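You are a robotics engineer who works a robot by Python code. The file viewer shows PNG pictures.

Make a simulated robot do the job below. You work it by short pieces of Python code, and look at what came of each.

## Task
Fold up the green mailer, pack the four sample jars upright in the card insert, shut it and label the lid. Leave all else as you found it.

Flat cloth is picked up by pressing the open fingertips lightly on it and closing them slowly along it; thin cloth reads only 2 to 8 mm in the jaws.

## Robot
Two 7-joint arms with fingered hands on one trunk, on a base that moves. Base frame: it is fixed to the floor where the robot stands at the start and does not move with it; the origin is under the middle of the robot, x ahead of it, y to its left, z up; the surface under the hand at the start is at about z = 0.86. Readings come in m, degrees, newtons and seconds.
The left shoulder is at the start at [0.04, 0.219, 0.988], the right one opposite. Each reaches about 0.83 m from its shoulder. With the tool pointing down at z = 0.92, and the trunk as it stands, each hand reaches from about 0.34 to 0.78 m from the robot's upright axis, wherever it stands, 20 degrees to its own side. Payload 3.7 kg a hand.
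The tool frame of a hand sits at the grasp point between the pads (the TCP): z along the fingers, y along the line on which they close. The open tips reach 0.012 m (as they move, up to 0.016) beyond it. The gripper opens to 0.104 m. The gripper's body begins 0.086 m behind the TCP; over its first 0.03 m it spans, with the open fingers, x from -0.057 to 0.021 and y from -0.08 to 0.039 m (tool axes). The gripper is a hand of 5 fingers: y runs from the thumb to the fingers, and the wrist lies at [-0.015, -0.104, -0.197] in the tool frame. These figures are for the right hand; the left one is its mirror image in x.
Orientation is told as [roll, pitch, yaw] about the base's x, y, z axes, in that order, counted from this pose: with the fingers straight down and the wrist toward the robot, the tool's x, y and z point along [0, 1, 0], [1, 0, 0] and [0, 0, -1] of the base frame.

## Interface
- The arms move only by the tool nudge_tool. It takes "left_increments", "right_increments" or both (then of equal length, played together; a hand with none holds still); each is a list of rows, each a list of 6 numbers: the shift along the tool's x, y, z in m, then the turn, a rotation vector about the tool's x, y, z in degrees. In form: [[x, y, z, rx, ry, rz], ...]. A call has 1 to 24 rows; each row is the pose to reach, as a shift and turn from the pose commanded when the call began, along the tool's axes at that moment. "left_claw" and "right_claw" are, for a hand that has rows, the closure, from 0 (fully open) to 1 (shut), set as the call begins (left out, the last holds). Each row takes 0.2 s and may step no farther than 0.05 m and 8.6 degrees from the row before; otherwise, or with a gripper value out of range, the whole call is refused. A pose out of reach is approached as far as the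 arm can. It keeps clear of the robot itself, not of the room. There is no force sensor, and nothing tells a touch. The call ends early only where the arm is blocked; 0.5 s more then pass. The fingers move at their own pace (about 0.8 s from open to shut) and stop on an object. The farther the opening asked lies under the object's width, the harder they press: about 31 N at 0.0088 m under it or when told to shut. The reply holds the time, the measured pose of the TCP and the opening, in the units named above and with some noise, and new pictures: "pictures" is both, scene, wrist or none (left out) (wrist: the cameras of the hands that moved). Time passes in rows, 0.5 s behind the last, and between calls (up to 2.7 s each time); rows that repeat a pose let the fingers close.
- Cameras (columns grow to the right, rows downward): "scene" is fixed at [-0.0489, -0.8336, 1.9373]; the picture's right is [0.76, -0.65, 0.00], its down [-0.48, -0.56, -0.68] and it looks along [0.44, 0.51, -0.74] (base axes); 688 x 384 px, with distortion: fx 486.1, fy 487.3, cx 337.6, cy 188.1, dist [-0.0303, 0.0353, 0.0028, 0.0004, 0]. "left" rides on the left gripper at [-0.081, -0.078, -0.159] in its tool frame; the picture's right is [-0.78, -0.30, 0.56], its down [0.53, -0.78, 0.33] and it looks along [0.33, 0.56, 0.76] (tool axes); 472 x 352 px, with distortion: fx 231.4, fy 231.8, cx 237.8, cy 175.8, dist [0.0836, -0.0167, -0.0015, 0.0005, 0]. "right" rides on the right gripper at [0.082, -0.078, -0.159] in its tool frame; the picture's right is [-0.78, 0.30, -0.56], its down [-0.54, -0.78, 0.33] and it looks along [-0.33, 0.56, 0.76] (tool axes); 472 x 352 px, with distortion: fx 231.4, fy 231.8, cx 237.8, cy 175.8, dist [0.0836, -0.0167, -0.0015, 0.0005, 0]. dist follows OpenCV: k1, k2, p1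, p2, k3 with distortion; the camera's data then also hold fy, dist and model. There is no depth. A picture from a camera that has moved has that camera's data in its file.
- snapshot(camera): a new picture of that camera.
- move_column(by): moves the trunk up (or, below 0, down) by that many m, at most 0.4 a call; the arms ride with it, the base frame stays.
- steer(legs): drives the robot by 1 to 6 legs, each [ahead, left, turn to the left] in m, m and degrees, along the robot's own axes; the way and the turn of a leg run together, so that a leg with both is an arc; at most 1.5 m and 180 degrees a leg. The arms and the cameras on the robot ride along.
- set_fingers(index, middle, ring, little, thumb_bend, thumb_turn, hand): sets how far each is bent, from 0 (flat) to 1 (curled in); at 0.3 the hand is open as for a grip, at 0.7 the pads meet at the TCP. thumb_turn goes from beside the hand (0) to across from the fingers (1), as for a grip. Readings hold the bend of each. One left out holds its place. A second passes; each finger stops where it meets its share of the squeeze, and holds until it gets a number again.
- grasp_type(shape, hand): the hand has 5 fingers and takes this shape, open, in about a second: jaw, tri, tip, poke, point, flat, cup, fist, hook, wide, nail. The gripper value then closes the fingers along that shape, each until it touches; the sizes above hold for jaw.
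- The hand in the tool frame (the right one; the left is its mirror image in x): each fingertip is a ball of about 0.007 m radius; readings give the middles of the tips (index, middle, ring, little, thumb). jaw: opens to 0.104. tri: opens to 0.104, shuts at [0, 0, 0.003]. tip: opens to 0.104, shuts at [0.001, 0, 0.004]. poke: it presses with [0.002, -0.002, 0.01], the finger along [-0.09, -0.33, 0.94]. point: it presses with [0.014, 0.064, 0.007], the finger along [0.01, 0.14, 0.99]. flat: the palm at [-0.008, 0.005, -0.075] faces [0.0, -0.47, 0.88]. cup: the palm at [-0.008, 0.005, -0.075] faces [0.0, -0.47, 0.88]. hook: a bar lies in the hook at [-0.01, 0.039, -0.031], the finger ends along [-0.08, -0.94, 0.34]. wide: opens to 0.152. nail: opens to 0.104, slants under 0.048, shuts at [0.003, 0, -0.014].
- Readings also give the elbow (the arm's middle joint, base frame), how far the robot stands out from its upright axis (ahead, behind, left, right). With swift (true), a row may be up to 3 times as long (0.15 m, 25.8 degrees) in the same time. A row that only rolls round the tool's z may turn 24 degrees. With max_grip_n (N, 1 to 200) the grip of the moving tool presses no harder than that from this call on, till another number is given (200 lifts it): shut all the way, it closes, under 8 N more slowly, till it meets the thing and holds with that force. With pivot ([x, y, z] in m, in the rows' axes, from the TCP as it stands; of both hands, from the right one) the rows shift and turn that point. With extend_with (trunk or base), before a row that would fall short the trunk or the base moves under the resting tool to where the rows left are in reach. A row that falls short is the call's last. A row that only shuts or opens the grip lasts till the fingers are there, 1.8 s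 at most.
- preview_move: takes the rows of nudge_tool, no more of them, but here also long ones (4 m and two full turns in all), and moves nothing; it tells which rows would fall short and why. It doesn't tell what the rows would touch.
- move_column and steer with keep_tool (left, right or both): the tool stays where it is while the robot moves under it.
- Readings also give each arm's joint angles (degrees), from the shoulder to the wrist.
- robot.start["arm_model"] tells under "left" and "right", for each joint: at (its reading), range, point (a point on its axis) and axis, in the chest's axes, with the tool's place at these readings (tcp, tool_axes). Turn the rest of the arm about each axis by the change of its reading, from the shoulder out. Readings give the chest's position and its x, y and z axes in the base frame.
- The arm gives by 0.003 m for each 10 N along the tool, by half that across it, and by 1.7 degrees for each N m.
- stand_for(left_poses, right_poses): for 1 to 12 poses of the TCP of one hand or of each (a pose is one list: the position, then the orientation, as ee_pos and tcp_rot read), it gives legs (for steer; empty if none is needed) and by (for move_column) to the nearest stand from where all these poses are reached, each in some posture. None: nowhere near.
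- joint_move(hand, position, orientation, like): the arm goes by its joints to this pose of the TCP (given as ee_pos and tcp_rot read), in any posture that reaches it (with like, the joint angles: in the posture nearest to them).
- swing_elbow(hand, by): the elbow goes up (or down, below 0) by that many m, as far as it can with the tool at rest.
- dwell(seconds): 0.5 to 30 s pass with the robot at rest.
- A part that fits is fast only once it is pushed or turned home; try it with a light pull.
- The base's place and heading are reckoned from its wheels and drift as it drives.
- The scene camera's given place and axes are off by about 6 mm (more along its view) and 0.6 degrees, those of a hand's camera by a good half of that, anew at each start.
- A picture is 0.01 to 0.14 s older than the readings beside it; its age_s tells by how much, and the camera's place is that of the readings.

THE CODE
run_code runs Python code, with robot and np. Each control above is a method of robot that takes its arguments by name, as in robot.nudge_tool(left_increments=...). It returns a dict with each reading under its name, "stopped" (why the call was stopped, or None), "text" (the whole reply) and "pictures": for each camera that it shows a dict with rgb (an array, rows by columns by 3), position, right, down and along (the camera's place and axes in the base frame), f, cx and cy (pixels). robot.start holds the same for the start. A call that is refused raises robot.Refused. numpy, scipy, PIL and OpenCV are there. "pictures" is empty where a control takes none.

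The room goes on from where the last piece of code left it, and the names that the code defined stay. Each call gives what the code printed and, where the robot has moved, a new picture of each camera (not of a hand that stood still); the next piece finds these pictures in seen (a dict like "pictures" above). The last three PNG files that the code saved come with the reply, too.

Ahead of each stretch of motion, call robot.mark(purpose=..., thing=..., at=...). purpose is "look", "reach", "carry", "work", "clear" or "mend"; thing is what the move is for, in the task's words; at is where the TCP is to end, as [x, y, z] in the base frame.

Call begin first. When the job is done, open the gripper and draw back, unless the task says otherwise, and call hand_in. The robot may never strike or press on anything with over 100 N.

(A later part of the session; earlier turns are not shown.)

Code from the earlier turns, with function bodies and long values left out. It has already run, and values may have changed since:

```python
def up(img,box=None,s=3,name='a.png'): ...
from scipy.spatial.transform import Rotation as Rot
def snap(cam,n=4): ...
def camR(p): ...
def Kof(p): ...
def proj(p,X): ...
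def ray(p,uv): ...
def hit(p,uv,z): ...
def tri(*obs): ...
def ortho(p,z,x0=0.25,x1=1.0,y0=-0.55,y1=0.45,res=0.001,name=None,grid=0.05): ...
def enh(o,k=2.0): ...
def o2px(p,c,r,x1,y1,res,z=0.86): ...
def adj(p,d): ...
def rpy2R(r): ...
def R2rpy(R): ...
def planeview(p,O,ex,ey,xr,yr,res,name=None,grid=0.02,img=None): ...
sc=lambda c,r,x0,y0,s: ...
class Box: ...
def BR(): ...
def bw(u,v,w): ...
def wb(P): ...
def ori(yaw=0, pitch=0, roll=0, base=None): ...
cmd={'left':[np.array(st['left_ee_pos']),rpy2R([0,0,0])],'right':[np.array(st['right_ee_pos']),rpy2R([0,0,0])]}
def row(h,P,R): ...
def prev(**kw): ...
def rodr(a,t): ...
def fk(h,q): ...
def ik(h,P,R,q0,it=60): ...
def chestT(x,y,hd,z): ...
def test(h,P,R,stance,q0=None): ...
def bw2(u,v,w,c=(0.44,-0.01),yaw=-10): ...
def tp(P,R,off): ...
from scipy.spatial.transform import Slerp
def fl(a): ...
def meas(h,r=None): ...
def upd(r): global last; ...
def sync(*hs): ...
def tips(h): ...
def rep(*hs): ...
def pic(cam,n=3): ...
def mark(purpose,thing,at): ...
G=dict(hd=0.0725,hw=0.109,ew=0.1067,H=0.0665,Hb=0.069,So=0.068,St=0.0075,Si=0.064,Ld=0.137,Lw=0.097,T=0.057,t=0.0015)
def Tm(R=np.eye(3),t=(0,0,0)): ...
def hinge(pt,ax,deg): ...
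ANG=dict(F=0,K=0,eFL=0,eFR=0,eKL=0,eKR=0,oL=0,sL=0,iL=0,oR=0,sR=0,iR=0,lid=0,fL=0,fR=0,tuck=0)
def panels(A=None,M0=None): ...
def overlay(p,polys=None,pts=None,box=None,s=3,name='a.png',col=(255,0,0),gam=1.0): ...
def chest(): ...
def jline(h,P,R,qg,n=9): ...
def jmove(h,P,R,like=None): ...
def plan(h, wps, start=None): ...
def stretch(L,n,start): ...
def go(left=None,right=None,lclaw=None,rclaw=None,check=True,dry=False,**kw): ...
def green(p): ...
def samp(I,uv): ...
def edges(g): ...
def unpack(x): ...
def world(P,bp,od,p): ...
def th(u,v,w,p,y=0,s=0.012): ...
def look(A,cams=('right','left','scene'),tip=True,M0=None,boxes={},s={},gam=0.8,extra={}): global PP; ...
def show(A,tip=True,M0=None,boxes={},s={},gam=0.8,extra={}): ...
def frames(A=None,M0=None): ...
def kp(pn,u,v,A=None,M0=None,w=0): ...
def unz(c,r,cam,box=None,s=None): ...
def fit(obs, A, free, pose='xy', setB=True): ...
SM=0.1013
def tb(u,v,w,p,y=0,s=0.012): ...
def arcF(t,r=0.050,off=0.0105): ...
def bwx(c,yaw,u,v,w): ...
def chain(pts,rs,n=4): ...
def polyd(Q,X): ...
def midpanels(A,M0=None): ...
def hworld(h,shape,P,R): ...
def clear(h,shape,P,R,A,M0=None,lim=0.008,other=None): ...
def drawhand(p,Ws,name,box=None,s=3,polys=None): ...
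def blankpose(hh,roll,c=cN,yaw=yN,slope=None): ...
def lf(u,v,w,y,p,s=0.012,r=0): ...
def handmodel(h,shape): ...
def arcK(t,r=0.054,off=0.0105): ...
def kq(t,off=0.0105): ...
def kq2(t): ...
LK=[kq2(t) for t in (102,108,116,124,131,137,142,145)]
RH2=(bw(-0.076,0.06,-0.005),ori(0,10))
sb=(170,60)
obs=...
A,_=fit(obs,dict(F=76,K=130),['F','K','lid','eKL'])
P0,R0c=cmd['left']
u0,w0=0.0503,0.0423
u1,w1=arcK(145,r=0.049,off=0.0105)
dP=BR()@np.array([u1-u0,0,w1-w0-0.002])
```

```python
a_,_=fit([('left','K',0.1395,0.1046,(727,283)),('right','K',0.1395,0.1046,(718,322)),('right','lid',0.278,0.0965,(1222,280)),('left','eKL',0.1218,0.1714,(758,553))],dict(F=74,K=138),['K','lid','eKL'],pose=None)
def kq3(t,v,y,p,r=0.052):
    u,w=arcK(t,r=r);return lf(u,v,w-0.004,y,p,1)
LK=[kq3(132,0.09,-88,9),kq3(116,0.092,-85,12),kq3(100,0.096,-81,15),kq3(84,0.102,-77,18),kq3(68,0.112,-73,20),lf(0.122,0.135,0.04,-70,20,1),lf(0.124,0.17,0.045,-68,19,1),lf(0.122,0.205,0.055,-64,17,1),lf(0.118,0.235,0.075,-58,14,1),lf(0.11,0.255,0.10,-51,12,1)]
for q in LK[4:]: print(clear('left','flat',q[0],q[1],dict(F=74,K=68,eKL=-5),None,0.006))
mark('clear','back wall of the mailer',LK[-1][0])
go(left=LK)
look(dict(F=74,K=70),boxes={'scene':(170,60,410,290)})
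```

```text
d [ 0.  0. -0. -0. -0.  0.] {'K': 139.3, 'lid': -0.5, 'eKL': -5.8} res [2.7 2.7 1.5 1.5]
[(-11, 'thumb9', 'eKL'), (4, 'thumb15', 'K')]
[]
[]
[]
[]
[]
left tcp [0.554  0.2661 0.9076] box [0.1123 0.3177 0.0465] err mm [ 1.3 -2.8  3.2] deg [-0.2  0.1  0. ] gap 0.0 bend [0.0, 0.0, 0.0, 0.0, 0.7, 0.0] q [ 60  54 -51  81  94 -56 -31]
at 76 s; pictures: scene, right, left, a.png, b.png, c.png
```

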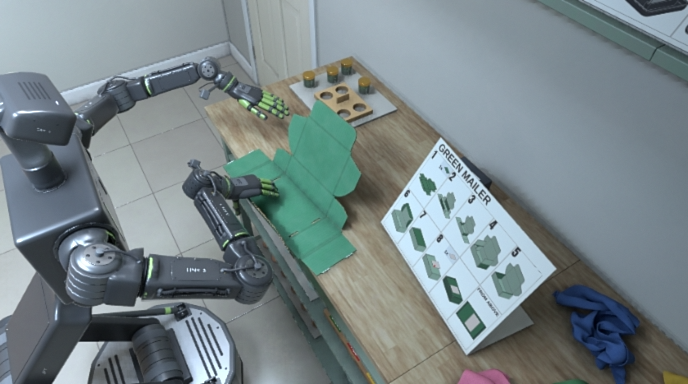

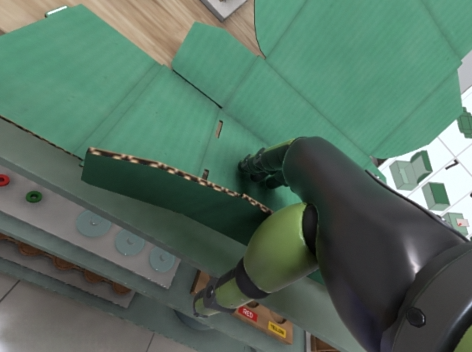

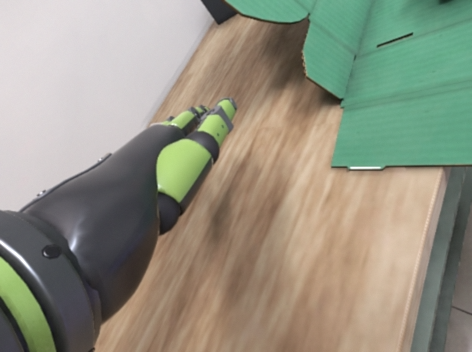

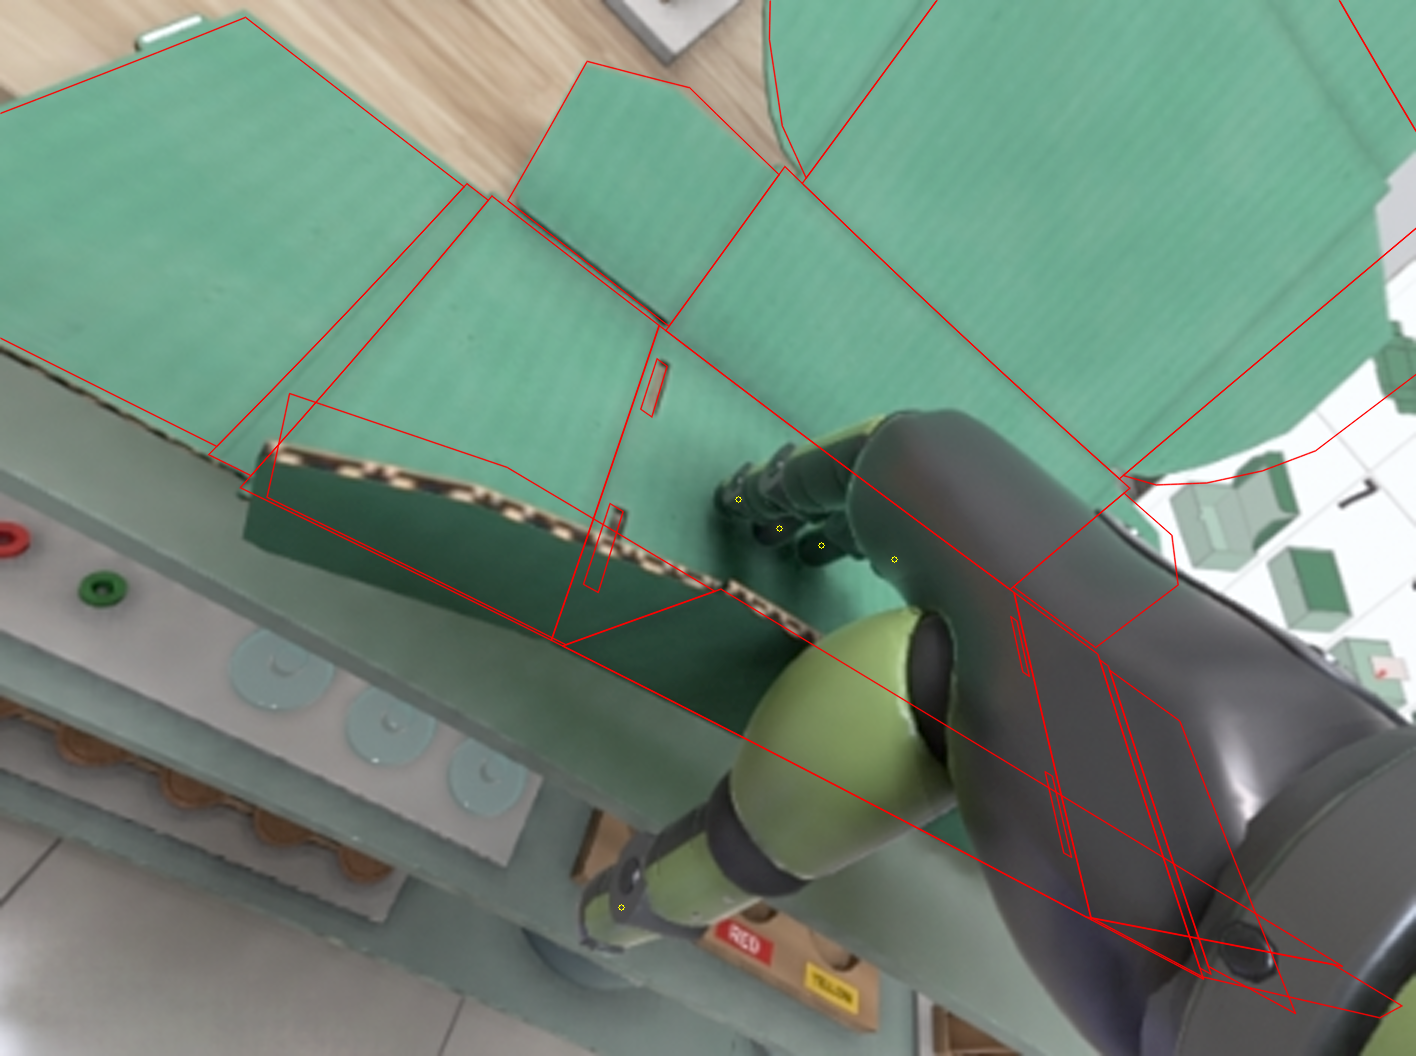

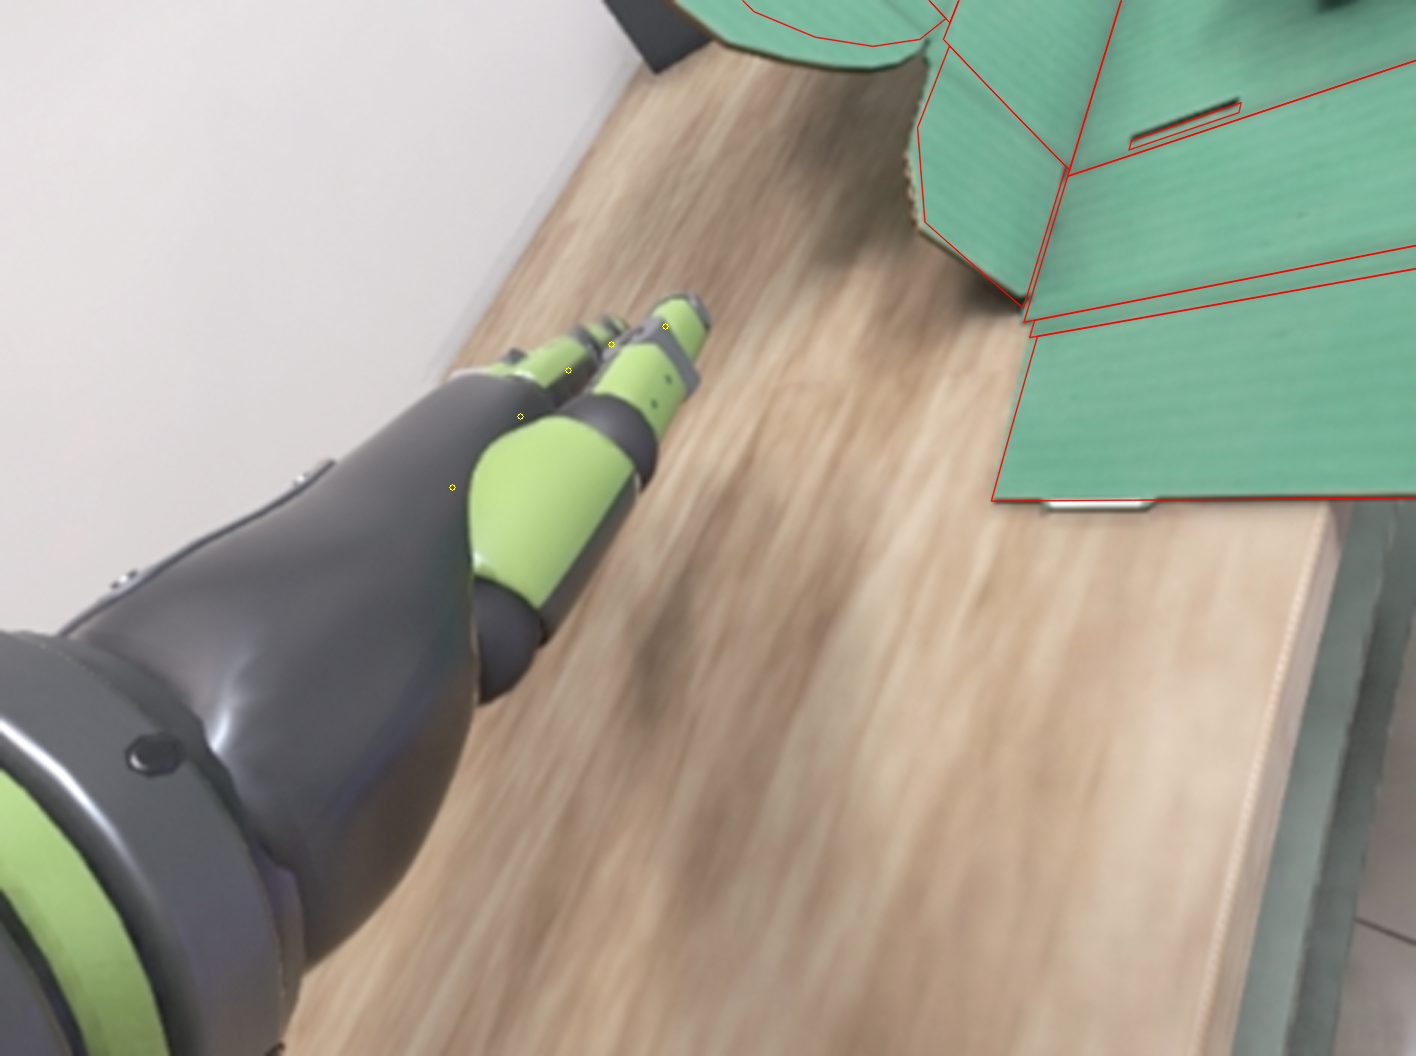

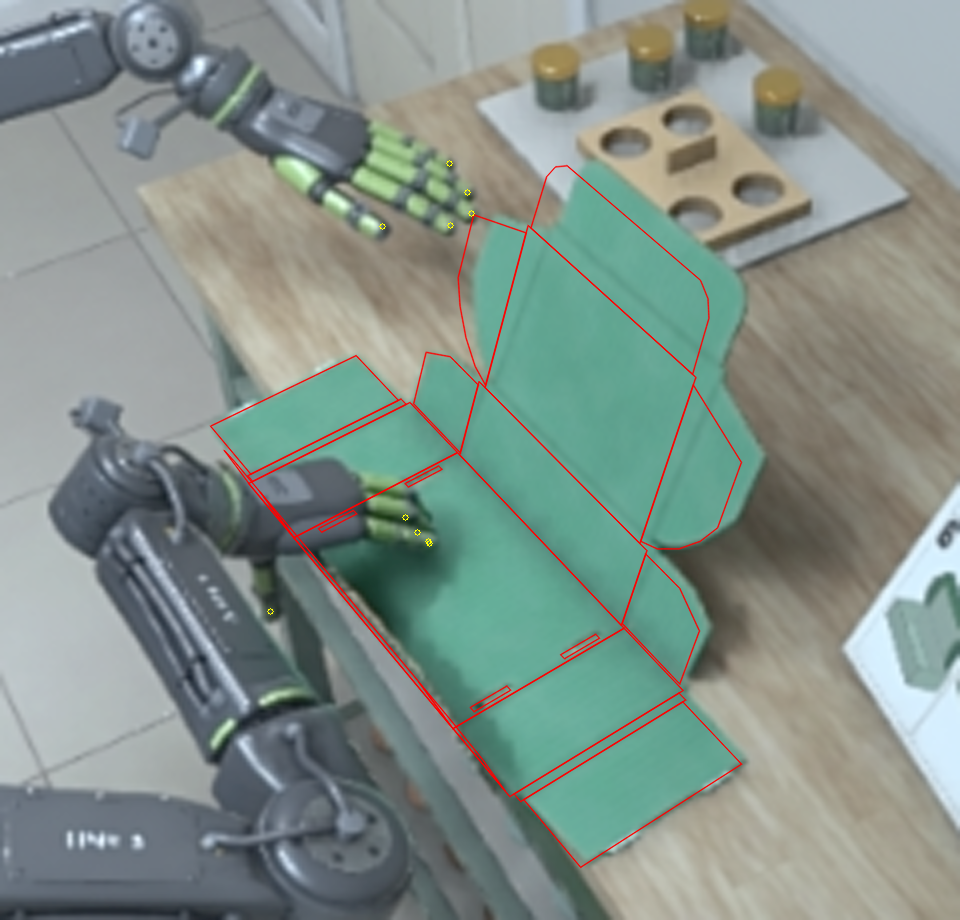

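```python
import inspect
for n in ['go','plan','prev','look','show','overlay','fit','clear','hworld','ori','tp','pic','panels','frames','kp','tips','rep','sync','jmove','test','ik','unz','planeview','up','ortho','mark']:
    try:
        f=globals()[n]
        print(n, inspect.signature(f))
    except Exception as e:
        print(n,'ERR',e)
print(ANG); print(G)
rep()
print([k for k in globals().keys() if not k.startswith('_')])
```

```text
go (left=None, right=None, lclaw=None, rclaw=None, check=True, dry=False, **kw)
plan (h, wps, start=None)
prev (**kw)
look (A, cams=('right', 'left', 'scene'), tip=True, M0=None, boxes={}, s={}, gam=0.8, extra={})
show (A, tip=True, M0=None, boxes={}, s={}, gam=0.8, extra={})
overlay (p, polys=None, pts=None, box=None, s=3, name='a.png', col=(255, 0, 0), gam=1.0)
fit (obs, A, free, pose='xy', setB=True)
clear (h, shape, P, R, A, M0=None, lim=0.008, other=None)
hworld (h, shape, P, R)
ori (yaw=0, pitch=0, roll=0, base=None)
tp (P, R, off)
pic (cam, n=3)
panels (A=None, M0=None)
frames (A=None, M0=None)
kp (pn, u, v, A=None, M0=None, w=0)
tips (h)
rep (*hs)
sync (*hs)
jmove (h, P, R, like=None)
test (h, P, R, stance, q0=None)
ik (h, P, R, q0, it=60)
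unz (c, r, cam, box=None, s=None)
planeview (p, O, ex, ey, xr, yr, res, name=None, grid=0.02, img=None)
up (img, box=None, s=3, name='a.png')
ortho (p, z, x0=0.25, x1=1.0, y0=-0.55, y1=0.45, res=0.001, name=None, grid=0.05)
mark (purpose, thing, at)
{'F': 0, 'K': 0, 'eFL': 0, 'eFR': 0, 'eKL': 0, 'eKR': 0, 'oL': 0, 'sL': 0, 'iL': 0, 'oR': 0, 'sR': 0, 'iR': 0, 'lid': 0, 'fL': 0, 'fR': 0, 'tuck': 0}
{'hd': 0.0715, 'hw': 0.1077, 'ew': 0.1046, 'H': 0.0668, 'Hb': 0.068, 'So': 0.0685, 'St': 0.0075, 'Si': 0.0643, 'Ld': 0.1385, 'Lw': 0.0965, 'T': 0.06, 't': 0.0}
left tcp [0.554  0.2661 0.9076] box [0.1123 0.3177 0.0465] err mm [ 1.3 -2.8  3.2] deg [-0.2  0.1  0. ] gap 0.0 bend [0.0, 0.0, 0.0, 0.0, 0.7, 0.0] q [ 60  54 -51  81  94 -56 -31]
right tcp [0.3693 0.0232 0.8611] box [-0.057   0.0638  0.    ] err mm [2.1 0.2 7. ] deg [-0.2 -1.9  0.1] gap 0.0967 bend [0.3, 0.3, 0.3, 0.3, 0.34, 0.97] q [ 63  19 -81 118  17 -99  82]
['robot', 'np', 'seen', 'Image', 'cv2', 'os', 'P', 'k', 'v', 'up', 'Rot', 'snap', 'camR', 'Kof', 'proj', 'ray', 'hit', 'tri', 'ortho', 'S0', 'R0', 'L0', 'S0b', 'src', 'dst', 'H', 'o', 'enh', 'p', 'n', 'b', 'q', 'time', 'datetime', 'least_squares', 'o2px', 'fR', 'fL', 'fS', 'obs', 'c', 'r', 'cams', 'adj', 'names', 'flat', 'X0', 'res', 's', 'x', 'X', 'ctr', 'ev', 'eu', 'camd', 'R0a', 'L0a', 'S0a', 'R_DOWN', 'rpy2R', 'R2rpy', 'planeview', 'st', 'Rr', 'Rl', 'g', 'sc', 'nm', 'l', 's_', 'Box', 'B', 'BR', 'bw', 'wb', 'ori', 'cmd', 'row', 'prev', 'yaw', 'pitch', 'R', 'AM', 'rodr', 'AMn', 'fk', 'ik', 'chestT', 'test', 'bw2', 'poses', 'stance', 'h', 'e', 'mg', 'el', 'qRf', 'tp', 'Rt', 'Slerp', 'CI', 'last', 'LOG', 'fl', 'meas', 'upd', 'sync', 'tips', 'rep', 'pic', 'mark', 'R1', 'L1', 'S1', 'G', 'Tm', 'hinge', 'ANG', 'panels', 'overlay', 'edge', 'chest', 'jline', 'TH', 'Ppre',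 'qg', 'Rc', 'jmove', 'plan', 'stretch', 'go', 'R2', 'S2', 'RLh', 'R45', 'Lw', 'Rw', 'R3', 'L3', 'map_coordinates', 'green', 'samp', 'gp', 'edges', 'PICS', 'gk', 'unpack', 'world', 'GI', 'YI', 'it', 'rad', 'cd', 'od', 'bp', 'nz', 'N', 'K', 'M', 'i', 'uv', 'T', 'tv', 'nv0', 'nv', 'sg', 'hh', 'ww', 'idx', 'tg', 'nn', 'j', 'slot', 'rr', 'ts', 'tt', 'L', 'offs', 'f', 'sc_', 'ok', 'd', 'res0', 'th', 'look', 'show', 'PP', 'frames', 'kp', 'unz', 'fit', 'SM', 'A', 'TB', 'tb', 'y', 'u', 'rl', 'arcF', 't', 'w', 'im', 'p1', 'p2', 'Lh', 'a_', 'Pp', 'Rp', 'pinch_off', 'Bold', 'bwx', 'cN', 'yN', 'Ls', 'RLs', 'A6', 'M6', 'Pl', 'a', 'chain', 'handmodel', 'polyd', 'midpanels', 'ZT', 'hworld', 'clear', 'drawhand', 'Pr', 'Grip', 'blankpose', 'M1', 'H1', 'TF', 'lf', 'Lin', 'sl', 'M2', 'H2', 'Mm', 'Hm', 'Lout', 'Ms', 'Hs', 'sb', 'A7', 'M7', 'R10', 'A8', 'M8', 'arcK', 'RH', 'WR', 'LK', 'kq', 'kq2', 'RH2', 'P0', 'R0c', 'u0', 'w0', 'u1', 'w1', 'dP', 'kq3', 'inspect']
at 76 s; pictures: none, as the robot has not moved
```

```python
A=dict(ANG); A.update(F=75,K=64,eFL=-8,eFR=-12,eKR=-7)
look(A)
```

```text
at 80 s; pictures: a.png, b.png, c.png
```

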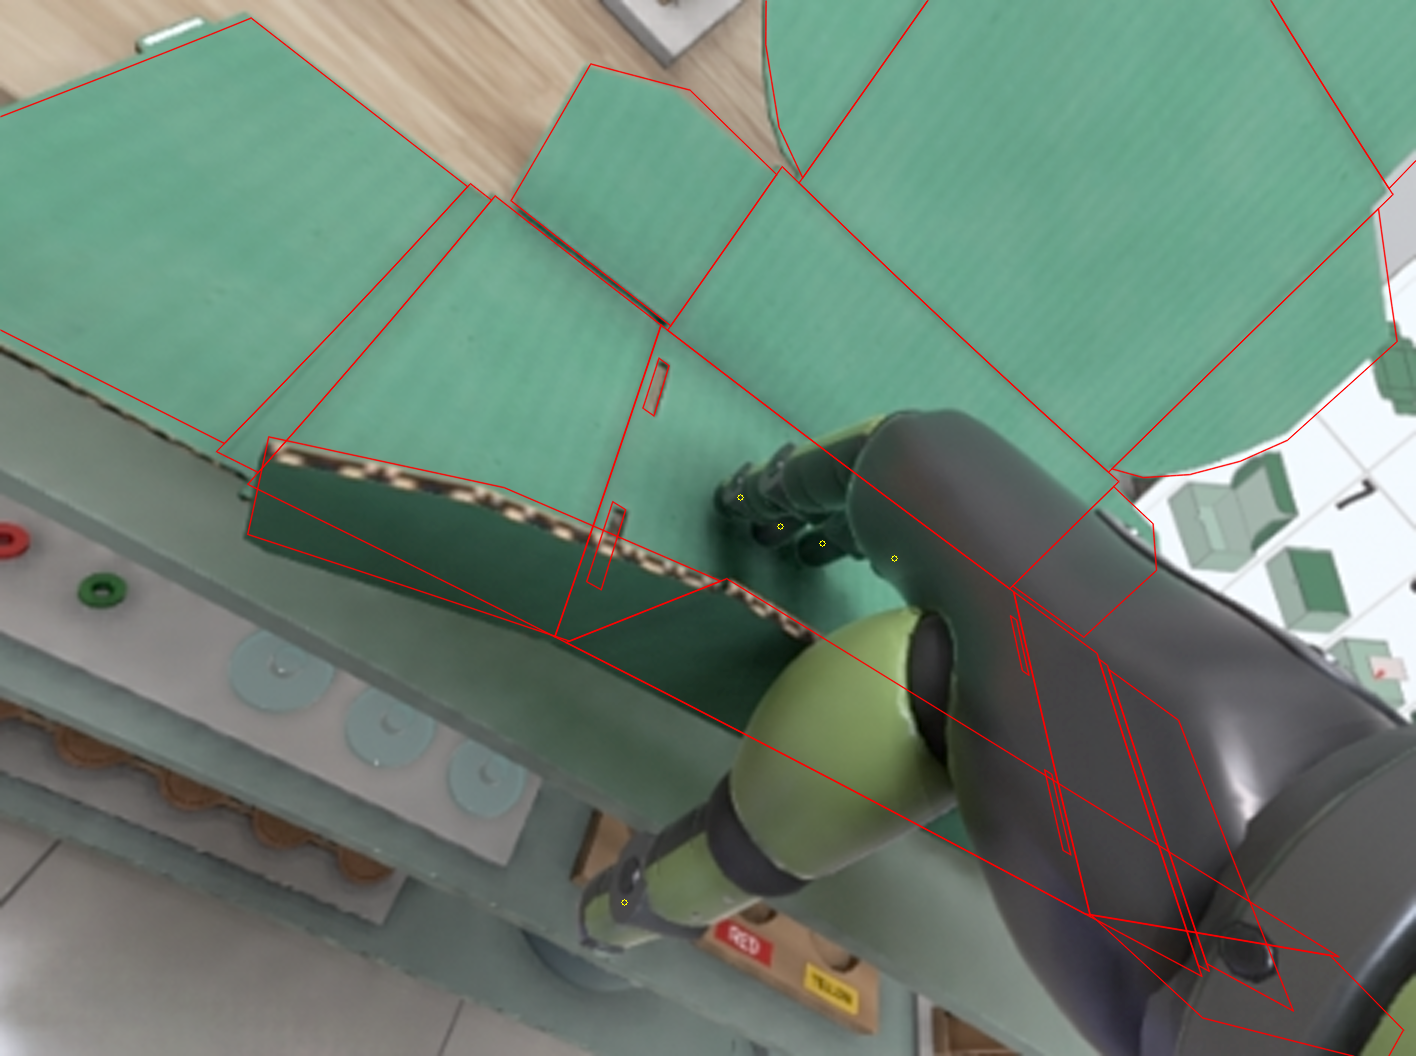

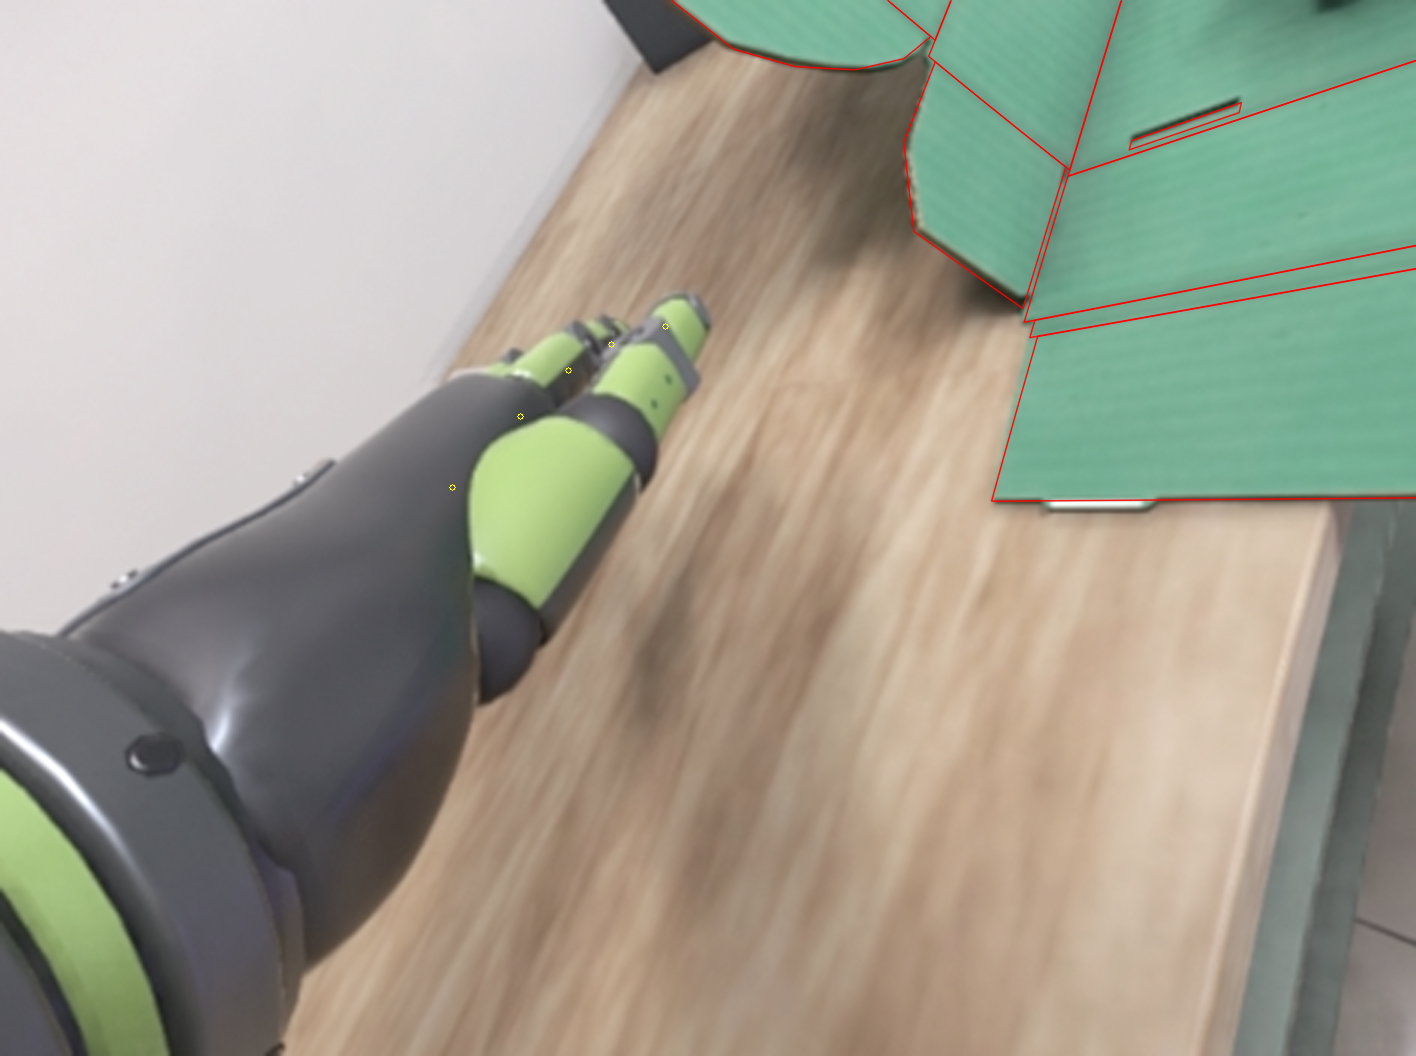

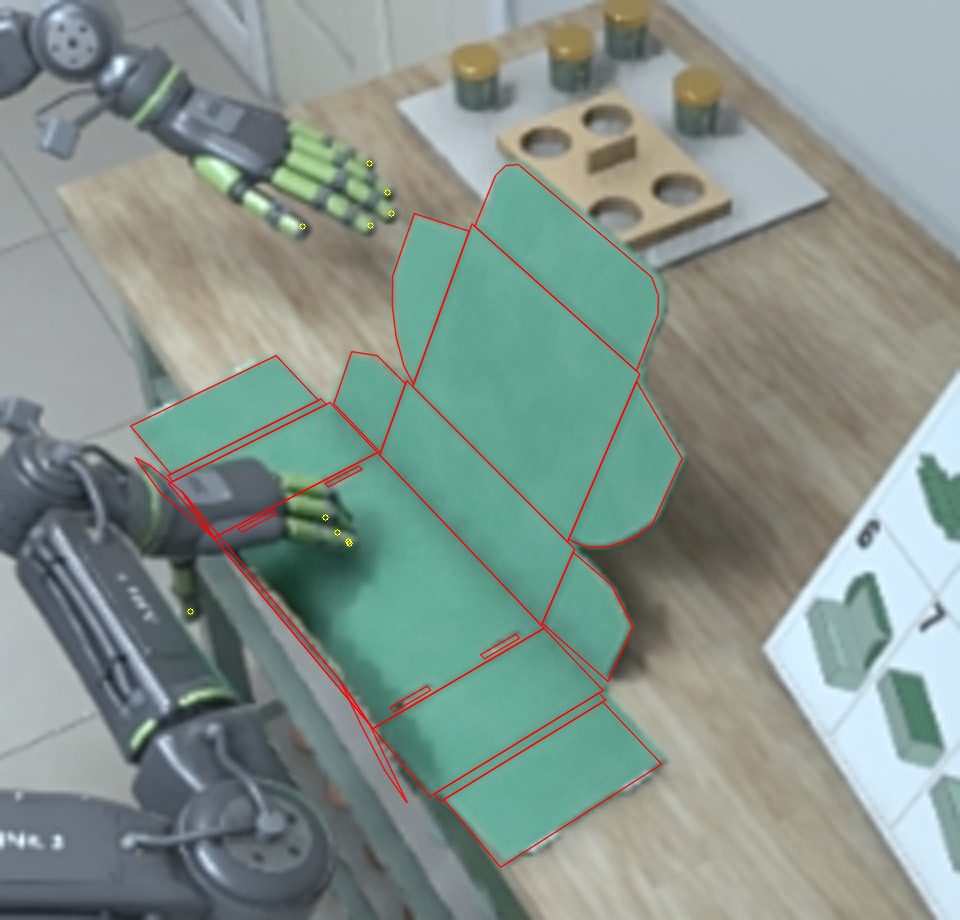

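```python
pn=panels(ANG)
print(type(pn), list(pn.keys()) if isinstance(pn,dict) else len(pn))
for k_ in ['eKL','eFL','fL','oL','iL','tuck']:
    try: print(k_, np.round([wb(x) for x in pn[k_]],4).tolist())
    except Exception as e: print(k_,e)
hm=hworld('left',0.5,np.zeros(3),np.eye(3))
print(type(hm), len(hm))
for x in hm: print(type(x), getattr(x,'shape',None), (x[:60] if not hasattr(x,'shape') else ''))
print(clear('right',0.0,*meas('right'),A,lim=0.03))
fr=frames(A); print(fr.keys()); print(np.round(fr['eKL'],3))
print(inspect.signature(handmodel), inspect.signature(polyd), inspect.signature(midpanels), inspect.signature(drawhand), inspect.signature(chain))
```

```text
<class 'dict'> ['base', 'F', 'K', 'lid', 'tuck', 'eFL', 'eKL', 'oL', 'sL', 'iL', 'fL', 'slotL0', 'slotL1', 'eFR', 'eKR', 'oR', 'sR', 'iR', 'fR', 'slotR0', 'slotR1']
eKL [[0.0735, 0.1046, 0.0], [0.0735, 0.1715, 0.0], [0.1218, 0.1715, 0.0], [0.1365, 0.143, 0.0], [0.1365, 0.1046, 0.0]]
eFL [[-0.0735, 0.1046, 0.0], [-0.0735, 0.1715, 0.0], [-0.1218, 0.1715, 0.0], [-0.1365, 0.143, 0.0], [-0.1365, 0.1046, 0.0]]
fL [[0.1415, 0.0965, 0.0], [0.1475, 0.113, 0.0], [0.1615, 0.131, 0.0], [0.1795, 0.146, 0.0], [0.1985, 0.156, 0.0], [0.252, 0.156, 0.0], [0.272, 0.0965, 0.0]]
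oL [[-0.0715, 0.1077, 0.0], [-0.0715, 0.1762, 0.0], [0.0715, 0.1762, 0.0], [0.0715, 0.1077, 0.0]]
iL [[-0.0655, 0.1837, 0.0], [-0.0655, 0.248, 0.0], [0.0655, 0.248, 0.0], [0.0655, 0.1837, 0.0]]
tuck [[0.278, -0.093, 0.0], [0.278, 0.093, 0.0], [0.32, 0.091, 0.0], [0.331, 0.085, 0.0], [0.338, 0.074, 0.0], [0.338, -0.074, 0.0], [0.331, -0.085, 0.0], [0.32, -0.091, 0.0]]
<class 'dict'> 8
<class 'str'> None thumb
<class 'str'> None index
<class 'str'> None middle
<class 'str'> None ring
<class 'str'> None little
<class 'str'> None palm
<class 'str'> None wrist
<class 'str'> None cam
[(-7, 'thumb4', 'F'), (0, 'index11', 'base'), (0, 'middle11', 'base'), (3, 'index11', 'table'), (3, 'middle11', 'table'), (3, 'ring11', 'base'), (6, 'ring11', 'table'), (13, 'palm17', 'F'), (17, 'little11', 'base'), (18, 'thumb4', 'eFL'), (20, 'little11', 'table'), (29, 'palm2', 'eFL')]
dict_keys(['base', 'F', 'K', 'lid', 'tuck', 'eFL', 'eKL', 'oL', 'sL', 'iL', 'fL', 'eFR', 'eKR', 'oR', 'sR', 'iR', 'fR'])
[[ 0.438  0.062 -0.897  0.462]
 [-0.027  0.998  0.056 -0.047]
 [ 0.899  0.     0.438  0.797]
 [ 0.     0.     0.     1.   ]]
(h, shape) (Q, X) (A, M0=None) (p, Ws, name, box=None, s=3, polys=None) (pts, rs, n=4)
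at 80 s; pictures: none, as the robot has not moved
```

```python
for k_,v_ in hm.items():
    print(k_, type(v_), np.round(np.array(v_),3).tolist() if not isinstance(v_,tuple) else [np.round(x,3).tolist() for x in v_])
mp=midpanels(A); print(type(mp), list(mp.keys()), np.round(mp['eKL'],4))
print(polyd(mp['eKL'], np.array([bw(0.1,0.15,0.03),bw(0.05,0.15,0.03)])))
obs=[('left','eKL',0.1218,0.1715,(916,232)),('left','K',0.1395,0.1046,(931,57)),('right','eKL',0.1218,0.1715,(591,65)),('right','eKL',0.0735,0.1715,(513,202)),
     ('right','eFL',-0.1218,0.1715,(264,446)),('scene','fL',0.252,0.156,(414,213)),('scene','fR',0.252,-0.156,(684,460))]
try:
    print(fit(obs,A,['K','F'],pose=None))
except Exception as e: print('ERR',e)
```

```text
thumb <class 'numpy.ndarray'> [[-0.004, -0.022, -0.095, 0.016], [-0.004, -0.023, -0.089, 0.016], [-0.004, -0.024, -0.082, 0.016], [-0.003, -0.026, -0.076, 0.017], [-0.003, -0.027, -0.069, 0.017], [-0.003, -0.029, -0.063, 0.016], [-0.002, -0.032, -0.057, 0.014], [-0.002, -0.034, -0.051, 0.012], [-0.001, -0.036, -0.045, 0.011], [-0.001, -0.036, -0.037, 0.01], [-0.0, -0.036, -0.029, 0.01], [-0.0, -0.036, -0.021, 0.009], [0.0, -0.036, -0.013, 0.009], [0.0, -0.035, -0.007, 0.008], [0.0, -0.034, -0.001, 0.008], [0.0, -0.034, 0.005, 0.007]]
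index <class 'numpy.ndarray'> [[-0.007, 0.033, -0.068, 0.01], [-0.007, 0.035, -0.059, 0.01], [-0.007, 0.037, -0.05, 0.01], [-0.006, 0.039, -0.041, 0.009], [-0.006, 0.041, -0.032, 0.009], [-0.006, 0.04, -0.026, 0.009], [-0.006, 0.039, -0.02, 0.008], [-0.006, 0.038, -0.015, 0.008], [-0.006, 0.037, -0.01, 0.008], [-0.006, 0.036, -0.004, 0.008], [-0.006, 0.034, 0.001, 0.007], [-0.006, 0.032, 0.006, 0.007]]
middle <class 'numpy.ndarray'> [[0.011, 0.034, -0.071, 0.01], [0.011, 0.036, -0.061, 0.01], [0.011, 0.038, -0.051, 0.01], [0.011, 0.04, -0.041, 0.009], [0.011, 0.041, -0.031, 0.009], [0.011, 0.04, -0.026, 0.009], [0.011, 0.039, -0.02, 0.008], [0.011, 0.038, -0.015, 0.008], [0.011, 0.037, -0.009, 0.008], [0.011, 0.036, -0.004, 0.008], [0.011, 0.034, 0.001, 0.007], [0.011, 0.032, 0.006, 0.007]]
ring <class 'numpy.ndarray'> [[0.029, 0.033, -0.073, 0.01], [0.029, 0.035, -0.063, 0.01], [0.028, 0.037, -0.053, 0.01], [0.028, 0.039, -0.043, 0.009], [0.028, 0.041, -0.033, 0.009], [0.028, 0.04, -0.028, 0.009], [0.028, 0.039, -0.023, 0.008], [0.028, 0.038, -0.018, 0.008], [0.028, 0.037, -0.012, 0.008], [0.028, 0.036, -0.007, 0.008], [0.028, 0.034, -0.002, 0.007], [0.028, 0.032, 0.003, 0.007]]
little <class 'numpy.ndarray'> [[0.046, 0.03, -0.078, 0.01], [0.045, 0.033, -0.069, 0.01], [0.044, 0.036, -0.06, 0.01], [0.044, 0.039, -0.051, 0.009], [0.043, 0.041, -0.042, 0.009], [0.043, 0.04, -0.038, 0.009], [0.043, 0.039, -0.034, 0.008], [0.043, 0.038, -0.03, 0.008], [0.043, 0.037, -0.027, 0.008], [0.043, 0.036, -0.021, 0.008], [0.043, 0.034, -0.016, 0.007], [0.043, 0.032, -0.011, 0.007]]
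palm <class 'numpy.ndarray'> [[-0.007, 0.029, -0.076, 0.016], [-0.007, 0.012, -0.087, 0.016], [-0.007, -0.005, -0.097, 0.016], [-0.007, -0.022, -0.107, 0.016], [-0.007, -0.039, -0.117, 0.016], [0.01, 0.029, -0.076, 0.016], [0.01, 0.012, -0.087, 0.016], [0.01, -0.005, -0.097, 0.016], [0.01, -0.022, -0.107, 0.016], [0.01, -0.039, -0.117, 0.016], [0.026, 0.029, -0.076, 0.016], [0.026, 0.012, -0.087, 0.016], [0.026, -0.005, -0.097, 0.016], [0.026, -0.022, -0.107, 0.016], [0.026, -0.039, -0.117, 0.016], [0.042, 0.029, -0.076, 0.016], [0.042, 0.012, -0.087, 0.016], [0.042, -0.005, -0.097, 0.016], [0.042, -0.022, -0.107, 0.016], [0.042, -0.039, -0.117, 0.016], [0.0, -0.055, -0.115, 0.018], [0.03, -0.055, -0.115, 0.018]]
wrist <class 'numpy.ndarray'> [[0.015, -0.065, -0.145, 0.036], [0.015, -0.104, -0.197, 0.05]]
cam <class 'numpy.ndarray'> [[-0.086, -0.085, -0.168, 0.022]]
<class 'dict'> ['base', 'F', 'K', 'lid', 'tuck', 'eFL', 'eKL', 'oL', 'sL', 'iL', 'fL', 'eFR', 'eKR', 'oR', 'sR', 'iR', 'fR'] [[0.5023 0.0558 0.8622]
 [0.5064 0.1226 0.8622]
 [0.5276 0.1213 0.9057]
 [0.5322 0.0924 0.9189]
 [0.5299 0.0541 0.9189]]
[0.0109645  0.03397521]
d [-0. -0.  0. -0. -0.  0.] {'K': 64.0, 'F': 73.5} res [1.  1.  0.6 1.  0.8 0.  0.7]
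({'F': np.float64(73.45133993261669), 'K': np.float64(63.97120386909383), 'eFL': -8, 'eFR': -12, 'eKL': 0, 'eKR': -7, 'oL': 0, 'sL': 0, 'iL': 0, 'oR': 0, 'sR': 0, 'iR': 0, 'lid': 0, 'fL': 0, 'fR': 0, 'tuck': 0}, array([[ 9.98086889e-01,  6.18268650e-02,  3.19089739e-06,
         4.22252514e-01],
       [-6.18268650e-02,  9.98086889e-01,  2.84205999e-06,
        -4.40362324e-02],
       [-3.00907719e-06, -3.03390600e-06,  1.00000000e+00,
         8.61099808e-01],
       [ 0.00000000e+00,  0.00000000e+00,  0.00000000e+00,
         1.00000000e+00]]))
at 80 s; pictures: none, as the robot has not moved
```

```python
A.update(F=73.5,K=64)
def hand_arr(h,shape,P,R):
    W=hworld(h,shape,P,R); names=[]; X=[]
    for k_,v_ in W.items():
        for i,x in enumerate(v_): names.append(f'{k_}{i}'); X.append(x)
    return names,np.array(X)
def pclear(names,X,A,pn,M0=None):
    Q=midpanels(A,M0)[pn]; d=polyd(Q,X[:,:3])-X[:,3]-0.0015; i=int(np.argmin(d)); return d[i],i
def flatc(pn,Pw,A,M0=None):
    T=frames(A,M0)[pn]; return (np.linalg.inv(T)@np.r_[Pw,1])[:3]
def earpt(pn,A,rho,w,off=0.0105):
    # box coords of a ball centre on the ear's outer face, rho from hinge, at height w
    sv=1 if pn[2]=='L' else -1; su=1 if pn[1]=='K' else -1
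    k=np.radians(A[pn[1]]); th=np.radians(A[pn])
    n=np.array([-su*np.sin(k),0,np.cos(k)]); e=np.array([su*np.cos(k),0,np.sin(k)]); y=np.array([0,sv,0])
    d=np.cos(th)*y+np.sin(th)*n; m=-np.sin(th)*y+np.cos(th)*n
    p=np.array([su*0.0715,sv*0.1046,0])+rho*d-off*m
    return p+e*(w-p[2])/e[2]
def pushsim(h,shape,poses,A,pn,rest=lambda mx:0.5*mx,verbose=True,other=None):
    A=dict(A); mx=A[pn]; a0=A[pn]; out=[]
    P0,R0_=poses[0]
    for j,(P,R) in enumerate(poses):
        for t in np.linspace(0,1,6)[1:]:
            Pi=P0+(P-P0)*t; Ri=Slerp([0,1],Rot.from_matrix([R0_,R]))(t).as_matrix()
            names,X=hand_arr(h,shape,Pi,Ri)
            # spring back as far as free
            while A[pn]>max(a0,rest(mx)) :
                A2=dict(A); A2[pn]-=1
                if pclear(names,X,A2,pn)[0]<0: break
                A=A2
            n_=0
            while pclear(names,X,A,pn)[0]<0 and n_<60: A[pn]+=1; n_+=1
            mx=max(mx,A[pn])
        P0,R0_=P,R
        d,i=pclear(names,X,A,pn); fc=flatc(pn,X[i,:3],A)
        cl=[c for c in clear(h,shape,P,R,A,lim=0.012,other=other) if c[2]!=pn]
        if verbose: print(j,'tcp',np.round(wb(P),3),pn,round(A[pn]),names[i],'d',round(d*1000,1),'rho %.3f r %.3f side %.3f'%(abs(fc[1])-0.1046,abs(fc[0])-0.0715,fc[2]),cl[:4])
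    return A
IX=np.array([-0.006,0.032,0.006])
print(np.round(BR().T@ori(-25,20,12),2))
RHn=ori(10,10,0)
midR=np.array([-0.011,0.059,0.004])
print('now middle tip',np.round(wb(cmd['right'][0]+cmd['right'][1]@midR),4), np.round(tips('right'),4) if tips('right') is not None else '')
```

```text
[[ 0.35  0.85  0.39]
 [ 0.92 -0.4   0.05]
 [ 0.2   0.34 -0.92]]
now middle tip [-0.001   0.0493 -0.0007] [[ 0.4269  0.0228  0.8704]
 [ 0.4254  0.0049  0.8702]
 [ 0.4243 -0.0103  0.8743]
 [ 0.4164 -0.0255  0.8914]
 [ 0.311   0.0303  0.8479]]
at 80 s; pictures: none, as the robot has not moved
```

```python
RH3=ori(10,10,0)
PH3=tp(bw(-0.001,-0.050,-0.0012),RH3,midR)
print('R hold',np.round(wb(PH3),4),clear('right',0.0,PH3+[0,0,0.007],RH3,A,lim=0.015))
OTH=('right',0.0,PH3+[0,0,0.007],RH3)
def earposeK(th,K=66,rho=0.052,w=0.036,yaw=-25,pitch=15,roll=-10):
    A2=dict(A); A2.update(K=K,eKL=th); R=ori(yaw,pitch,roll)
    return tp(bw(*earpt('eKL',A2,rho,w)),R,IX),R
Rk=ori(-25,15,-10)
pre=[(tp(bw(0.118,0.20,0.038),Rk,IX),Rk),(tp(bw(0.116,0.165,0.036),Rk,IX),Rk)]
arc=[earposeK(t,rho=r_) for t,r_ in [(5,0.056),(25,0.055),(45,0.054),(65,0.053),(85,0.052),(105,0.051),(120,0.05),(135,0.05),(150,0.05)]]
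for K_ in (64,80,55):
    A2=dict(A); A2['K']=K_; print('K',K_)
    try:
        pushsim('left',0.5,pre+arc,A2,'eKL',other=hworld(*OTH))
    except Exception as e:
        import traceback; traceback.print_exc(); break
```

```text
R hold [-0.0608 -0.0494 -0.0075] [(-7, 'thumb4', 'F'), (-3, 'middle11', 'base'), (-2, 'index11', 'base'), (0, 'middle11', 'table'), (1, 'index11', 'table'), (1, 'ring11', 'base'), (4, 'ring11', 'table'), (14, 'little11', 'base'), (15, 'palm2', 'F')]
K 64
0 tcp [0.092 0.22  0.034] eKL 0 index11 d 28.7 rho 0.095 r 0.055 side -0.025 []
1 tcp [0.09  0.185 0.032] eKL 0 index9 d 11.7 rho 0.062 r 0.062 side -0.021 [(12, 'thumb15', 'iL')]
2 tcp [0.067 0.181 0.032] eKL 12 index8 d 0.3 rho 0.058 r 0.057 side -0.011 [(12, 'thumb15', 'iL')]
3 tcp [0.046 0.179 0.032] eKL 33 index6 d 0.7 rho 0.062 r 0.058 side -0.011 [(12, 'thumb15', 'iL')]
4 tcp [0.028 0.17  0.032] eKL 51 index5 d 0.7 rho 0.066 r 0.055 side -0.012 [(12, 'thumb15', 'iL'), (12, 'thumb15', 'sL')]
5 tcp [0.014 0.156 0.032] eKL 67 index5 d 0.2 rho 0.066 r 0.049 side -0.012 [(12, 'thumb15', 'oL')]
6 tcp [0.006 0.139 0.032] eKL 85 index11 d 0.1 rho 0.052 r 0.015 side -0.010 [(12, 'thumb15', 'oL')]
7 tcp [0.004 0.121 0.032] eKL 105 index11 d 0.2 rho 0.051 r 0.015 side -0.010 [(12, 'thumb15', 'oL')]
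8 tcp [0.008 0.109 0.032] eKL 120 index11 d 0.3 rho 0.050 r 0.016 side -0.010 [(12, 'thumb15', 'oL')]
9 tcp [0.014 0.097 0.032] eKL 135 index11 d 0.4 rho 0.050 r 0.019 side -0.011 [(12, 'thumb15', 'base'), (12, 'thumb15', 'oL')]
10 tcp [0.024 0.086 0.032] eKL 150 middle11 d 0.6 rho 0.033 r 0.024 side -0.011 [(12, 'thumb15', 'base')]
K 80
0 tcp [0.092 0.22  0.034] eKL 0 index10 d 38.6 rho 0.096 r 0.051 side -0.039 []
1 tcp [0.09  0.185 0.032] eKL 0 thumb15 d 21.0 rho 0.093 r 0.017 side 0.013 [(12, 'thumb15', 'iL')]
2 tcp [0.067 0.181 0.032] eKL 0 index8 d 3.7 rho 0.059 r 0.055 side -0.015 [(12, 'thumb15', 'iL')]
3 tcp [0.046 0.179 0.032] eKL 19 index7 d 0.9 rho 0.057 r 0.057 side -0.012 [(12, 'thumb15', 'iL')]
4 tcp [0.028 0.17  0.032] eKL 40 index7 d 0.6 rho 0.054 r 0.054 side -0.012 [(12, 'thumb15', 'iL'), (12, 'thumb15', 'sL')]
5 tcp [0.014 0.156 0.032] eKL 62 index11 d 0.4 rho 0.048 r 0.030 side -0.011 [(12, 'thumb15', 'oL')]
6 tcp [0.006 0.139 0.032] eKL 85 index11 d 0.6 rho 0.046 r 0.029 side -0.011 [(12, 'thumb15', 'oL')]
7 tcp [0.004 0.121 0.032] eKL 107 index11 d 0.2 rho 0.045 r 0.029 side -0.010 [(12, 'thumb15', 'oL')]
8 tcp [0.008 0.109 0.032] eKL 124 index11 d 0.2 rho 0.044 r 0.029 side -0.010 [(12, 'thumb15', 'oL')]
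9 tcp [0.014 0.097 0.032] eKL 141 index11 d 0.2 rho 0.045 r 0.030 side -0.010 [(12, 'thumb15', 'base'), (12, 'thumb15', 'oL')]
10 tcp [0.024 0.086 0.032] eKL 172 ring11 d 0.1 rho 0.009 r 0.032 side -0.010 [(3, 'little4', 'fL'), (4, 'ring11', 'K'), (5, 'little11', 'K'), (7, 'ring4', 'fL')]
K 55
0 tcp [0.092 0.22  0.034] eKL 0 index11 d 24.3 rho 0.095 r 0.058 side -0.017 []
1 tcp [0.09  0.185 0.032] eKL 0 index10 d 4.4 rho 0.061 r 0.060 side -0.013 [(12, 'thumb15', 'iL')]
2 tcp [0.067 0.181 0.032] eKL 21 index7 d 0.3 rho 0.061 r 0.061 side -0.009 [(12, 'thumb15', 'iL')]
3 tcp [0.046 0.179 0.032] eKL 40 index6 d 0.6 rho 0.066 r 0.053 side -0.012 [(12, 'thumb15', 'iL')]
4 tcp [0.028 0.17  0.032] eKL 55 index5 d 1.0 rho 0.072 r 0.047 side -0.012 [(12, 'thumb15', 'iL'), (12, 'thumb15', 'sL')]
5 tcp [0.014 0.156 0.032] eKL 69 index6 d 0.7 rho 0.069 r 0.035 side -0.012 [(12, 'thumb15', 'oL')]
6 tcp [0.006 0.139 0.032] eKL 86 index11 d 0.9 rho 0.054 r 0.007 side -0.011 [(12, 'thumb15', 'oL')]
7 tcp [0.004 0.121 0.032] eKL 105 index11 d 0.6 rho 0.053 r 0.006 side -0.011 [(12, 'thumb15', 'oL')]
8 tcp [0.008 0.109 0.032] eKL 119 index11 d 0.3 rho 0.052 r 0.009 side -0.011 [(12, 'thumb15', 'oL')]
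9 tcp [0.014 0.097 0.032] eKL 133 index11 d 0.3 rho 0.053 r 0.012 side -0.011 [(12, 'thumb15', 'base'), (12, 'thumb15', 'oL')]
10 tcp [0.024 0.086 0.032] eKL 147 index11 d 0.7 rho 0.053 r 0.018 side -0.011 [(12, 'thumb15', 'base')]
at 80 s; pictures: none, as the robot has not moved
```

```python
def mkK(pitch,roll):
    Rk=ori(-25,pitch,roll)
    pre=[(tp(bw(0.116,0.20,0.038),Rk,IX),Rk),(tp(bw(0.113,0.163,0.037),Rk,IX),Rk)]
    arc=[earposeK(t,rho=r_,pitch=pitch,roll=roll,w=w_,yaw=y_) for t,r_,w_,y_ in [(5,0.053,.037,-25),(25,0.05,.038,-25),(45,0.048,.04,-25),(65,0.047,.04,-25),(85,0.048,.04,-25),(105,0.049,.039,-23),(120,0.05,.038,-20),(135,0.05,.036,-17),(150,0.05,.035,-14)]]
    return pre,arc
preK,arcKe=mkK(8,-12)
for K_ in (64,82):
    A2=dict(A); A2['K']=K_; print('K',K_)
    pushsim('left',0.5,(preK+arcKe)[:(11 if K_<70 else 8)],A2,'eKL',other=hworld(*OTH))
print(prev(left=preK+arcKe))
```

```text
K 64
0 tcp [0.09  0.22  0.038] eKL 0 index11 d 27.4 rho 0.095 r 0.054 side -0.024 []
1 tcp [0.087 0.183 0.037] eKL 0 index9 d 9.6 rho 0.059 r 0.062 side -0.019 []
2 tcp [0.068 0.178 0.037] eKL 11 index8 d 0.7 rho 0.054 r 0.059 side -0.012 []
3 tcp [0.049 0.174 0.038] eKL 31 index7 d 0.4 rho 0.054 r 0.057 side -0.012 []
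4 tcp [0.034 0.166 0.04 ] eKL 50 index6 d 0.8 rho 0.055 r 0.057 side -0.012 []
5 tcp [0.021 0.154 0.04 ] eKL 67 index6 d 0.9 rho 0.055 r 0.052 side -0.012 []
6 tcp [0.012 0.139 0.04 ] eKL 85 index11 d 0.1 rho 0.048 r 0.022 side -0.010 []
7 tcp [0.007 0.121 0.039] eKL 105 index11 d 0.2 rho 0.049 r 0.019 side -0.010 []
8 tcp [0.007 0.106 0.038] eKL 120 index11 d 0.3 rho 0.050 r 0.019 side -0.010 []
9 tcp [0.012 0.093 0.036] eKL 135 index11 d 0.4 rho 0.050 r 0.019 side -0.011 []
10 tcp [0.02  0.081 0.035] eKL 150 index11 d 0.6 rho 0.050 r 0.022 side -0.011 []
K 82
0 tcp [0.09  0.22  0.038] eKL 0 index11 d 38.4 rho 0.095 r 0.044 side -0.039 []
1 tcp [0.087 0.183 0.037] eKL 0 thumb15 d 22.8 rho 0.091 r 0.025 side 0.018 []
2 tcp [0.068 0.178 0.037] eKL 0 index11 d 7.7 rho 0.054 r 0.040 side -0.018 [(8, 'palm0', 'fL')]
3 tcp [0.049 0.174 0.038] eKL 13 index11 d 0.3 rho 0.048 r 0.038 side -0.010 []
4 tcp [0.034 0.166 0.04 ] eKL 35 index11 d 0.1 rho 0.043 r 0.038 side -0.010 []
5 tcp [0.021 0.154 0.04 ] eKL 60 index11 d 0.6 rho 0.040 r 0.036 side -0.011 []
6 tcp [0.012 0.139 0.04 ] eKL 84 index11 d 0.1 rho 0.040 r 0.035 side -0.010 []
7 tcp [0.007 0.121 0.039] eKL 108 index11 d 0.2 rho 0.041 r 0.034 side -0.010 []
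every row is in reach
left fingertips at the last pose, as now bent (base frame): [[0.533, 0.001, 0.938], [0.55, 0.016, 0.93], [0.548, 0.04, 0.928], [0.535, 0.071, 0.932], [0.485, -0.008, 0.96]]
at 82 s; pictures: scene
```

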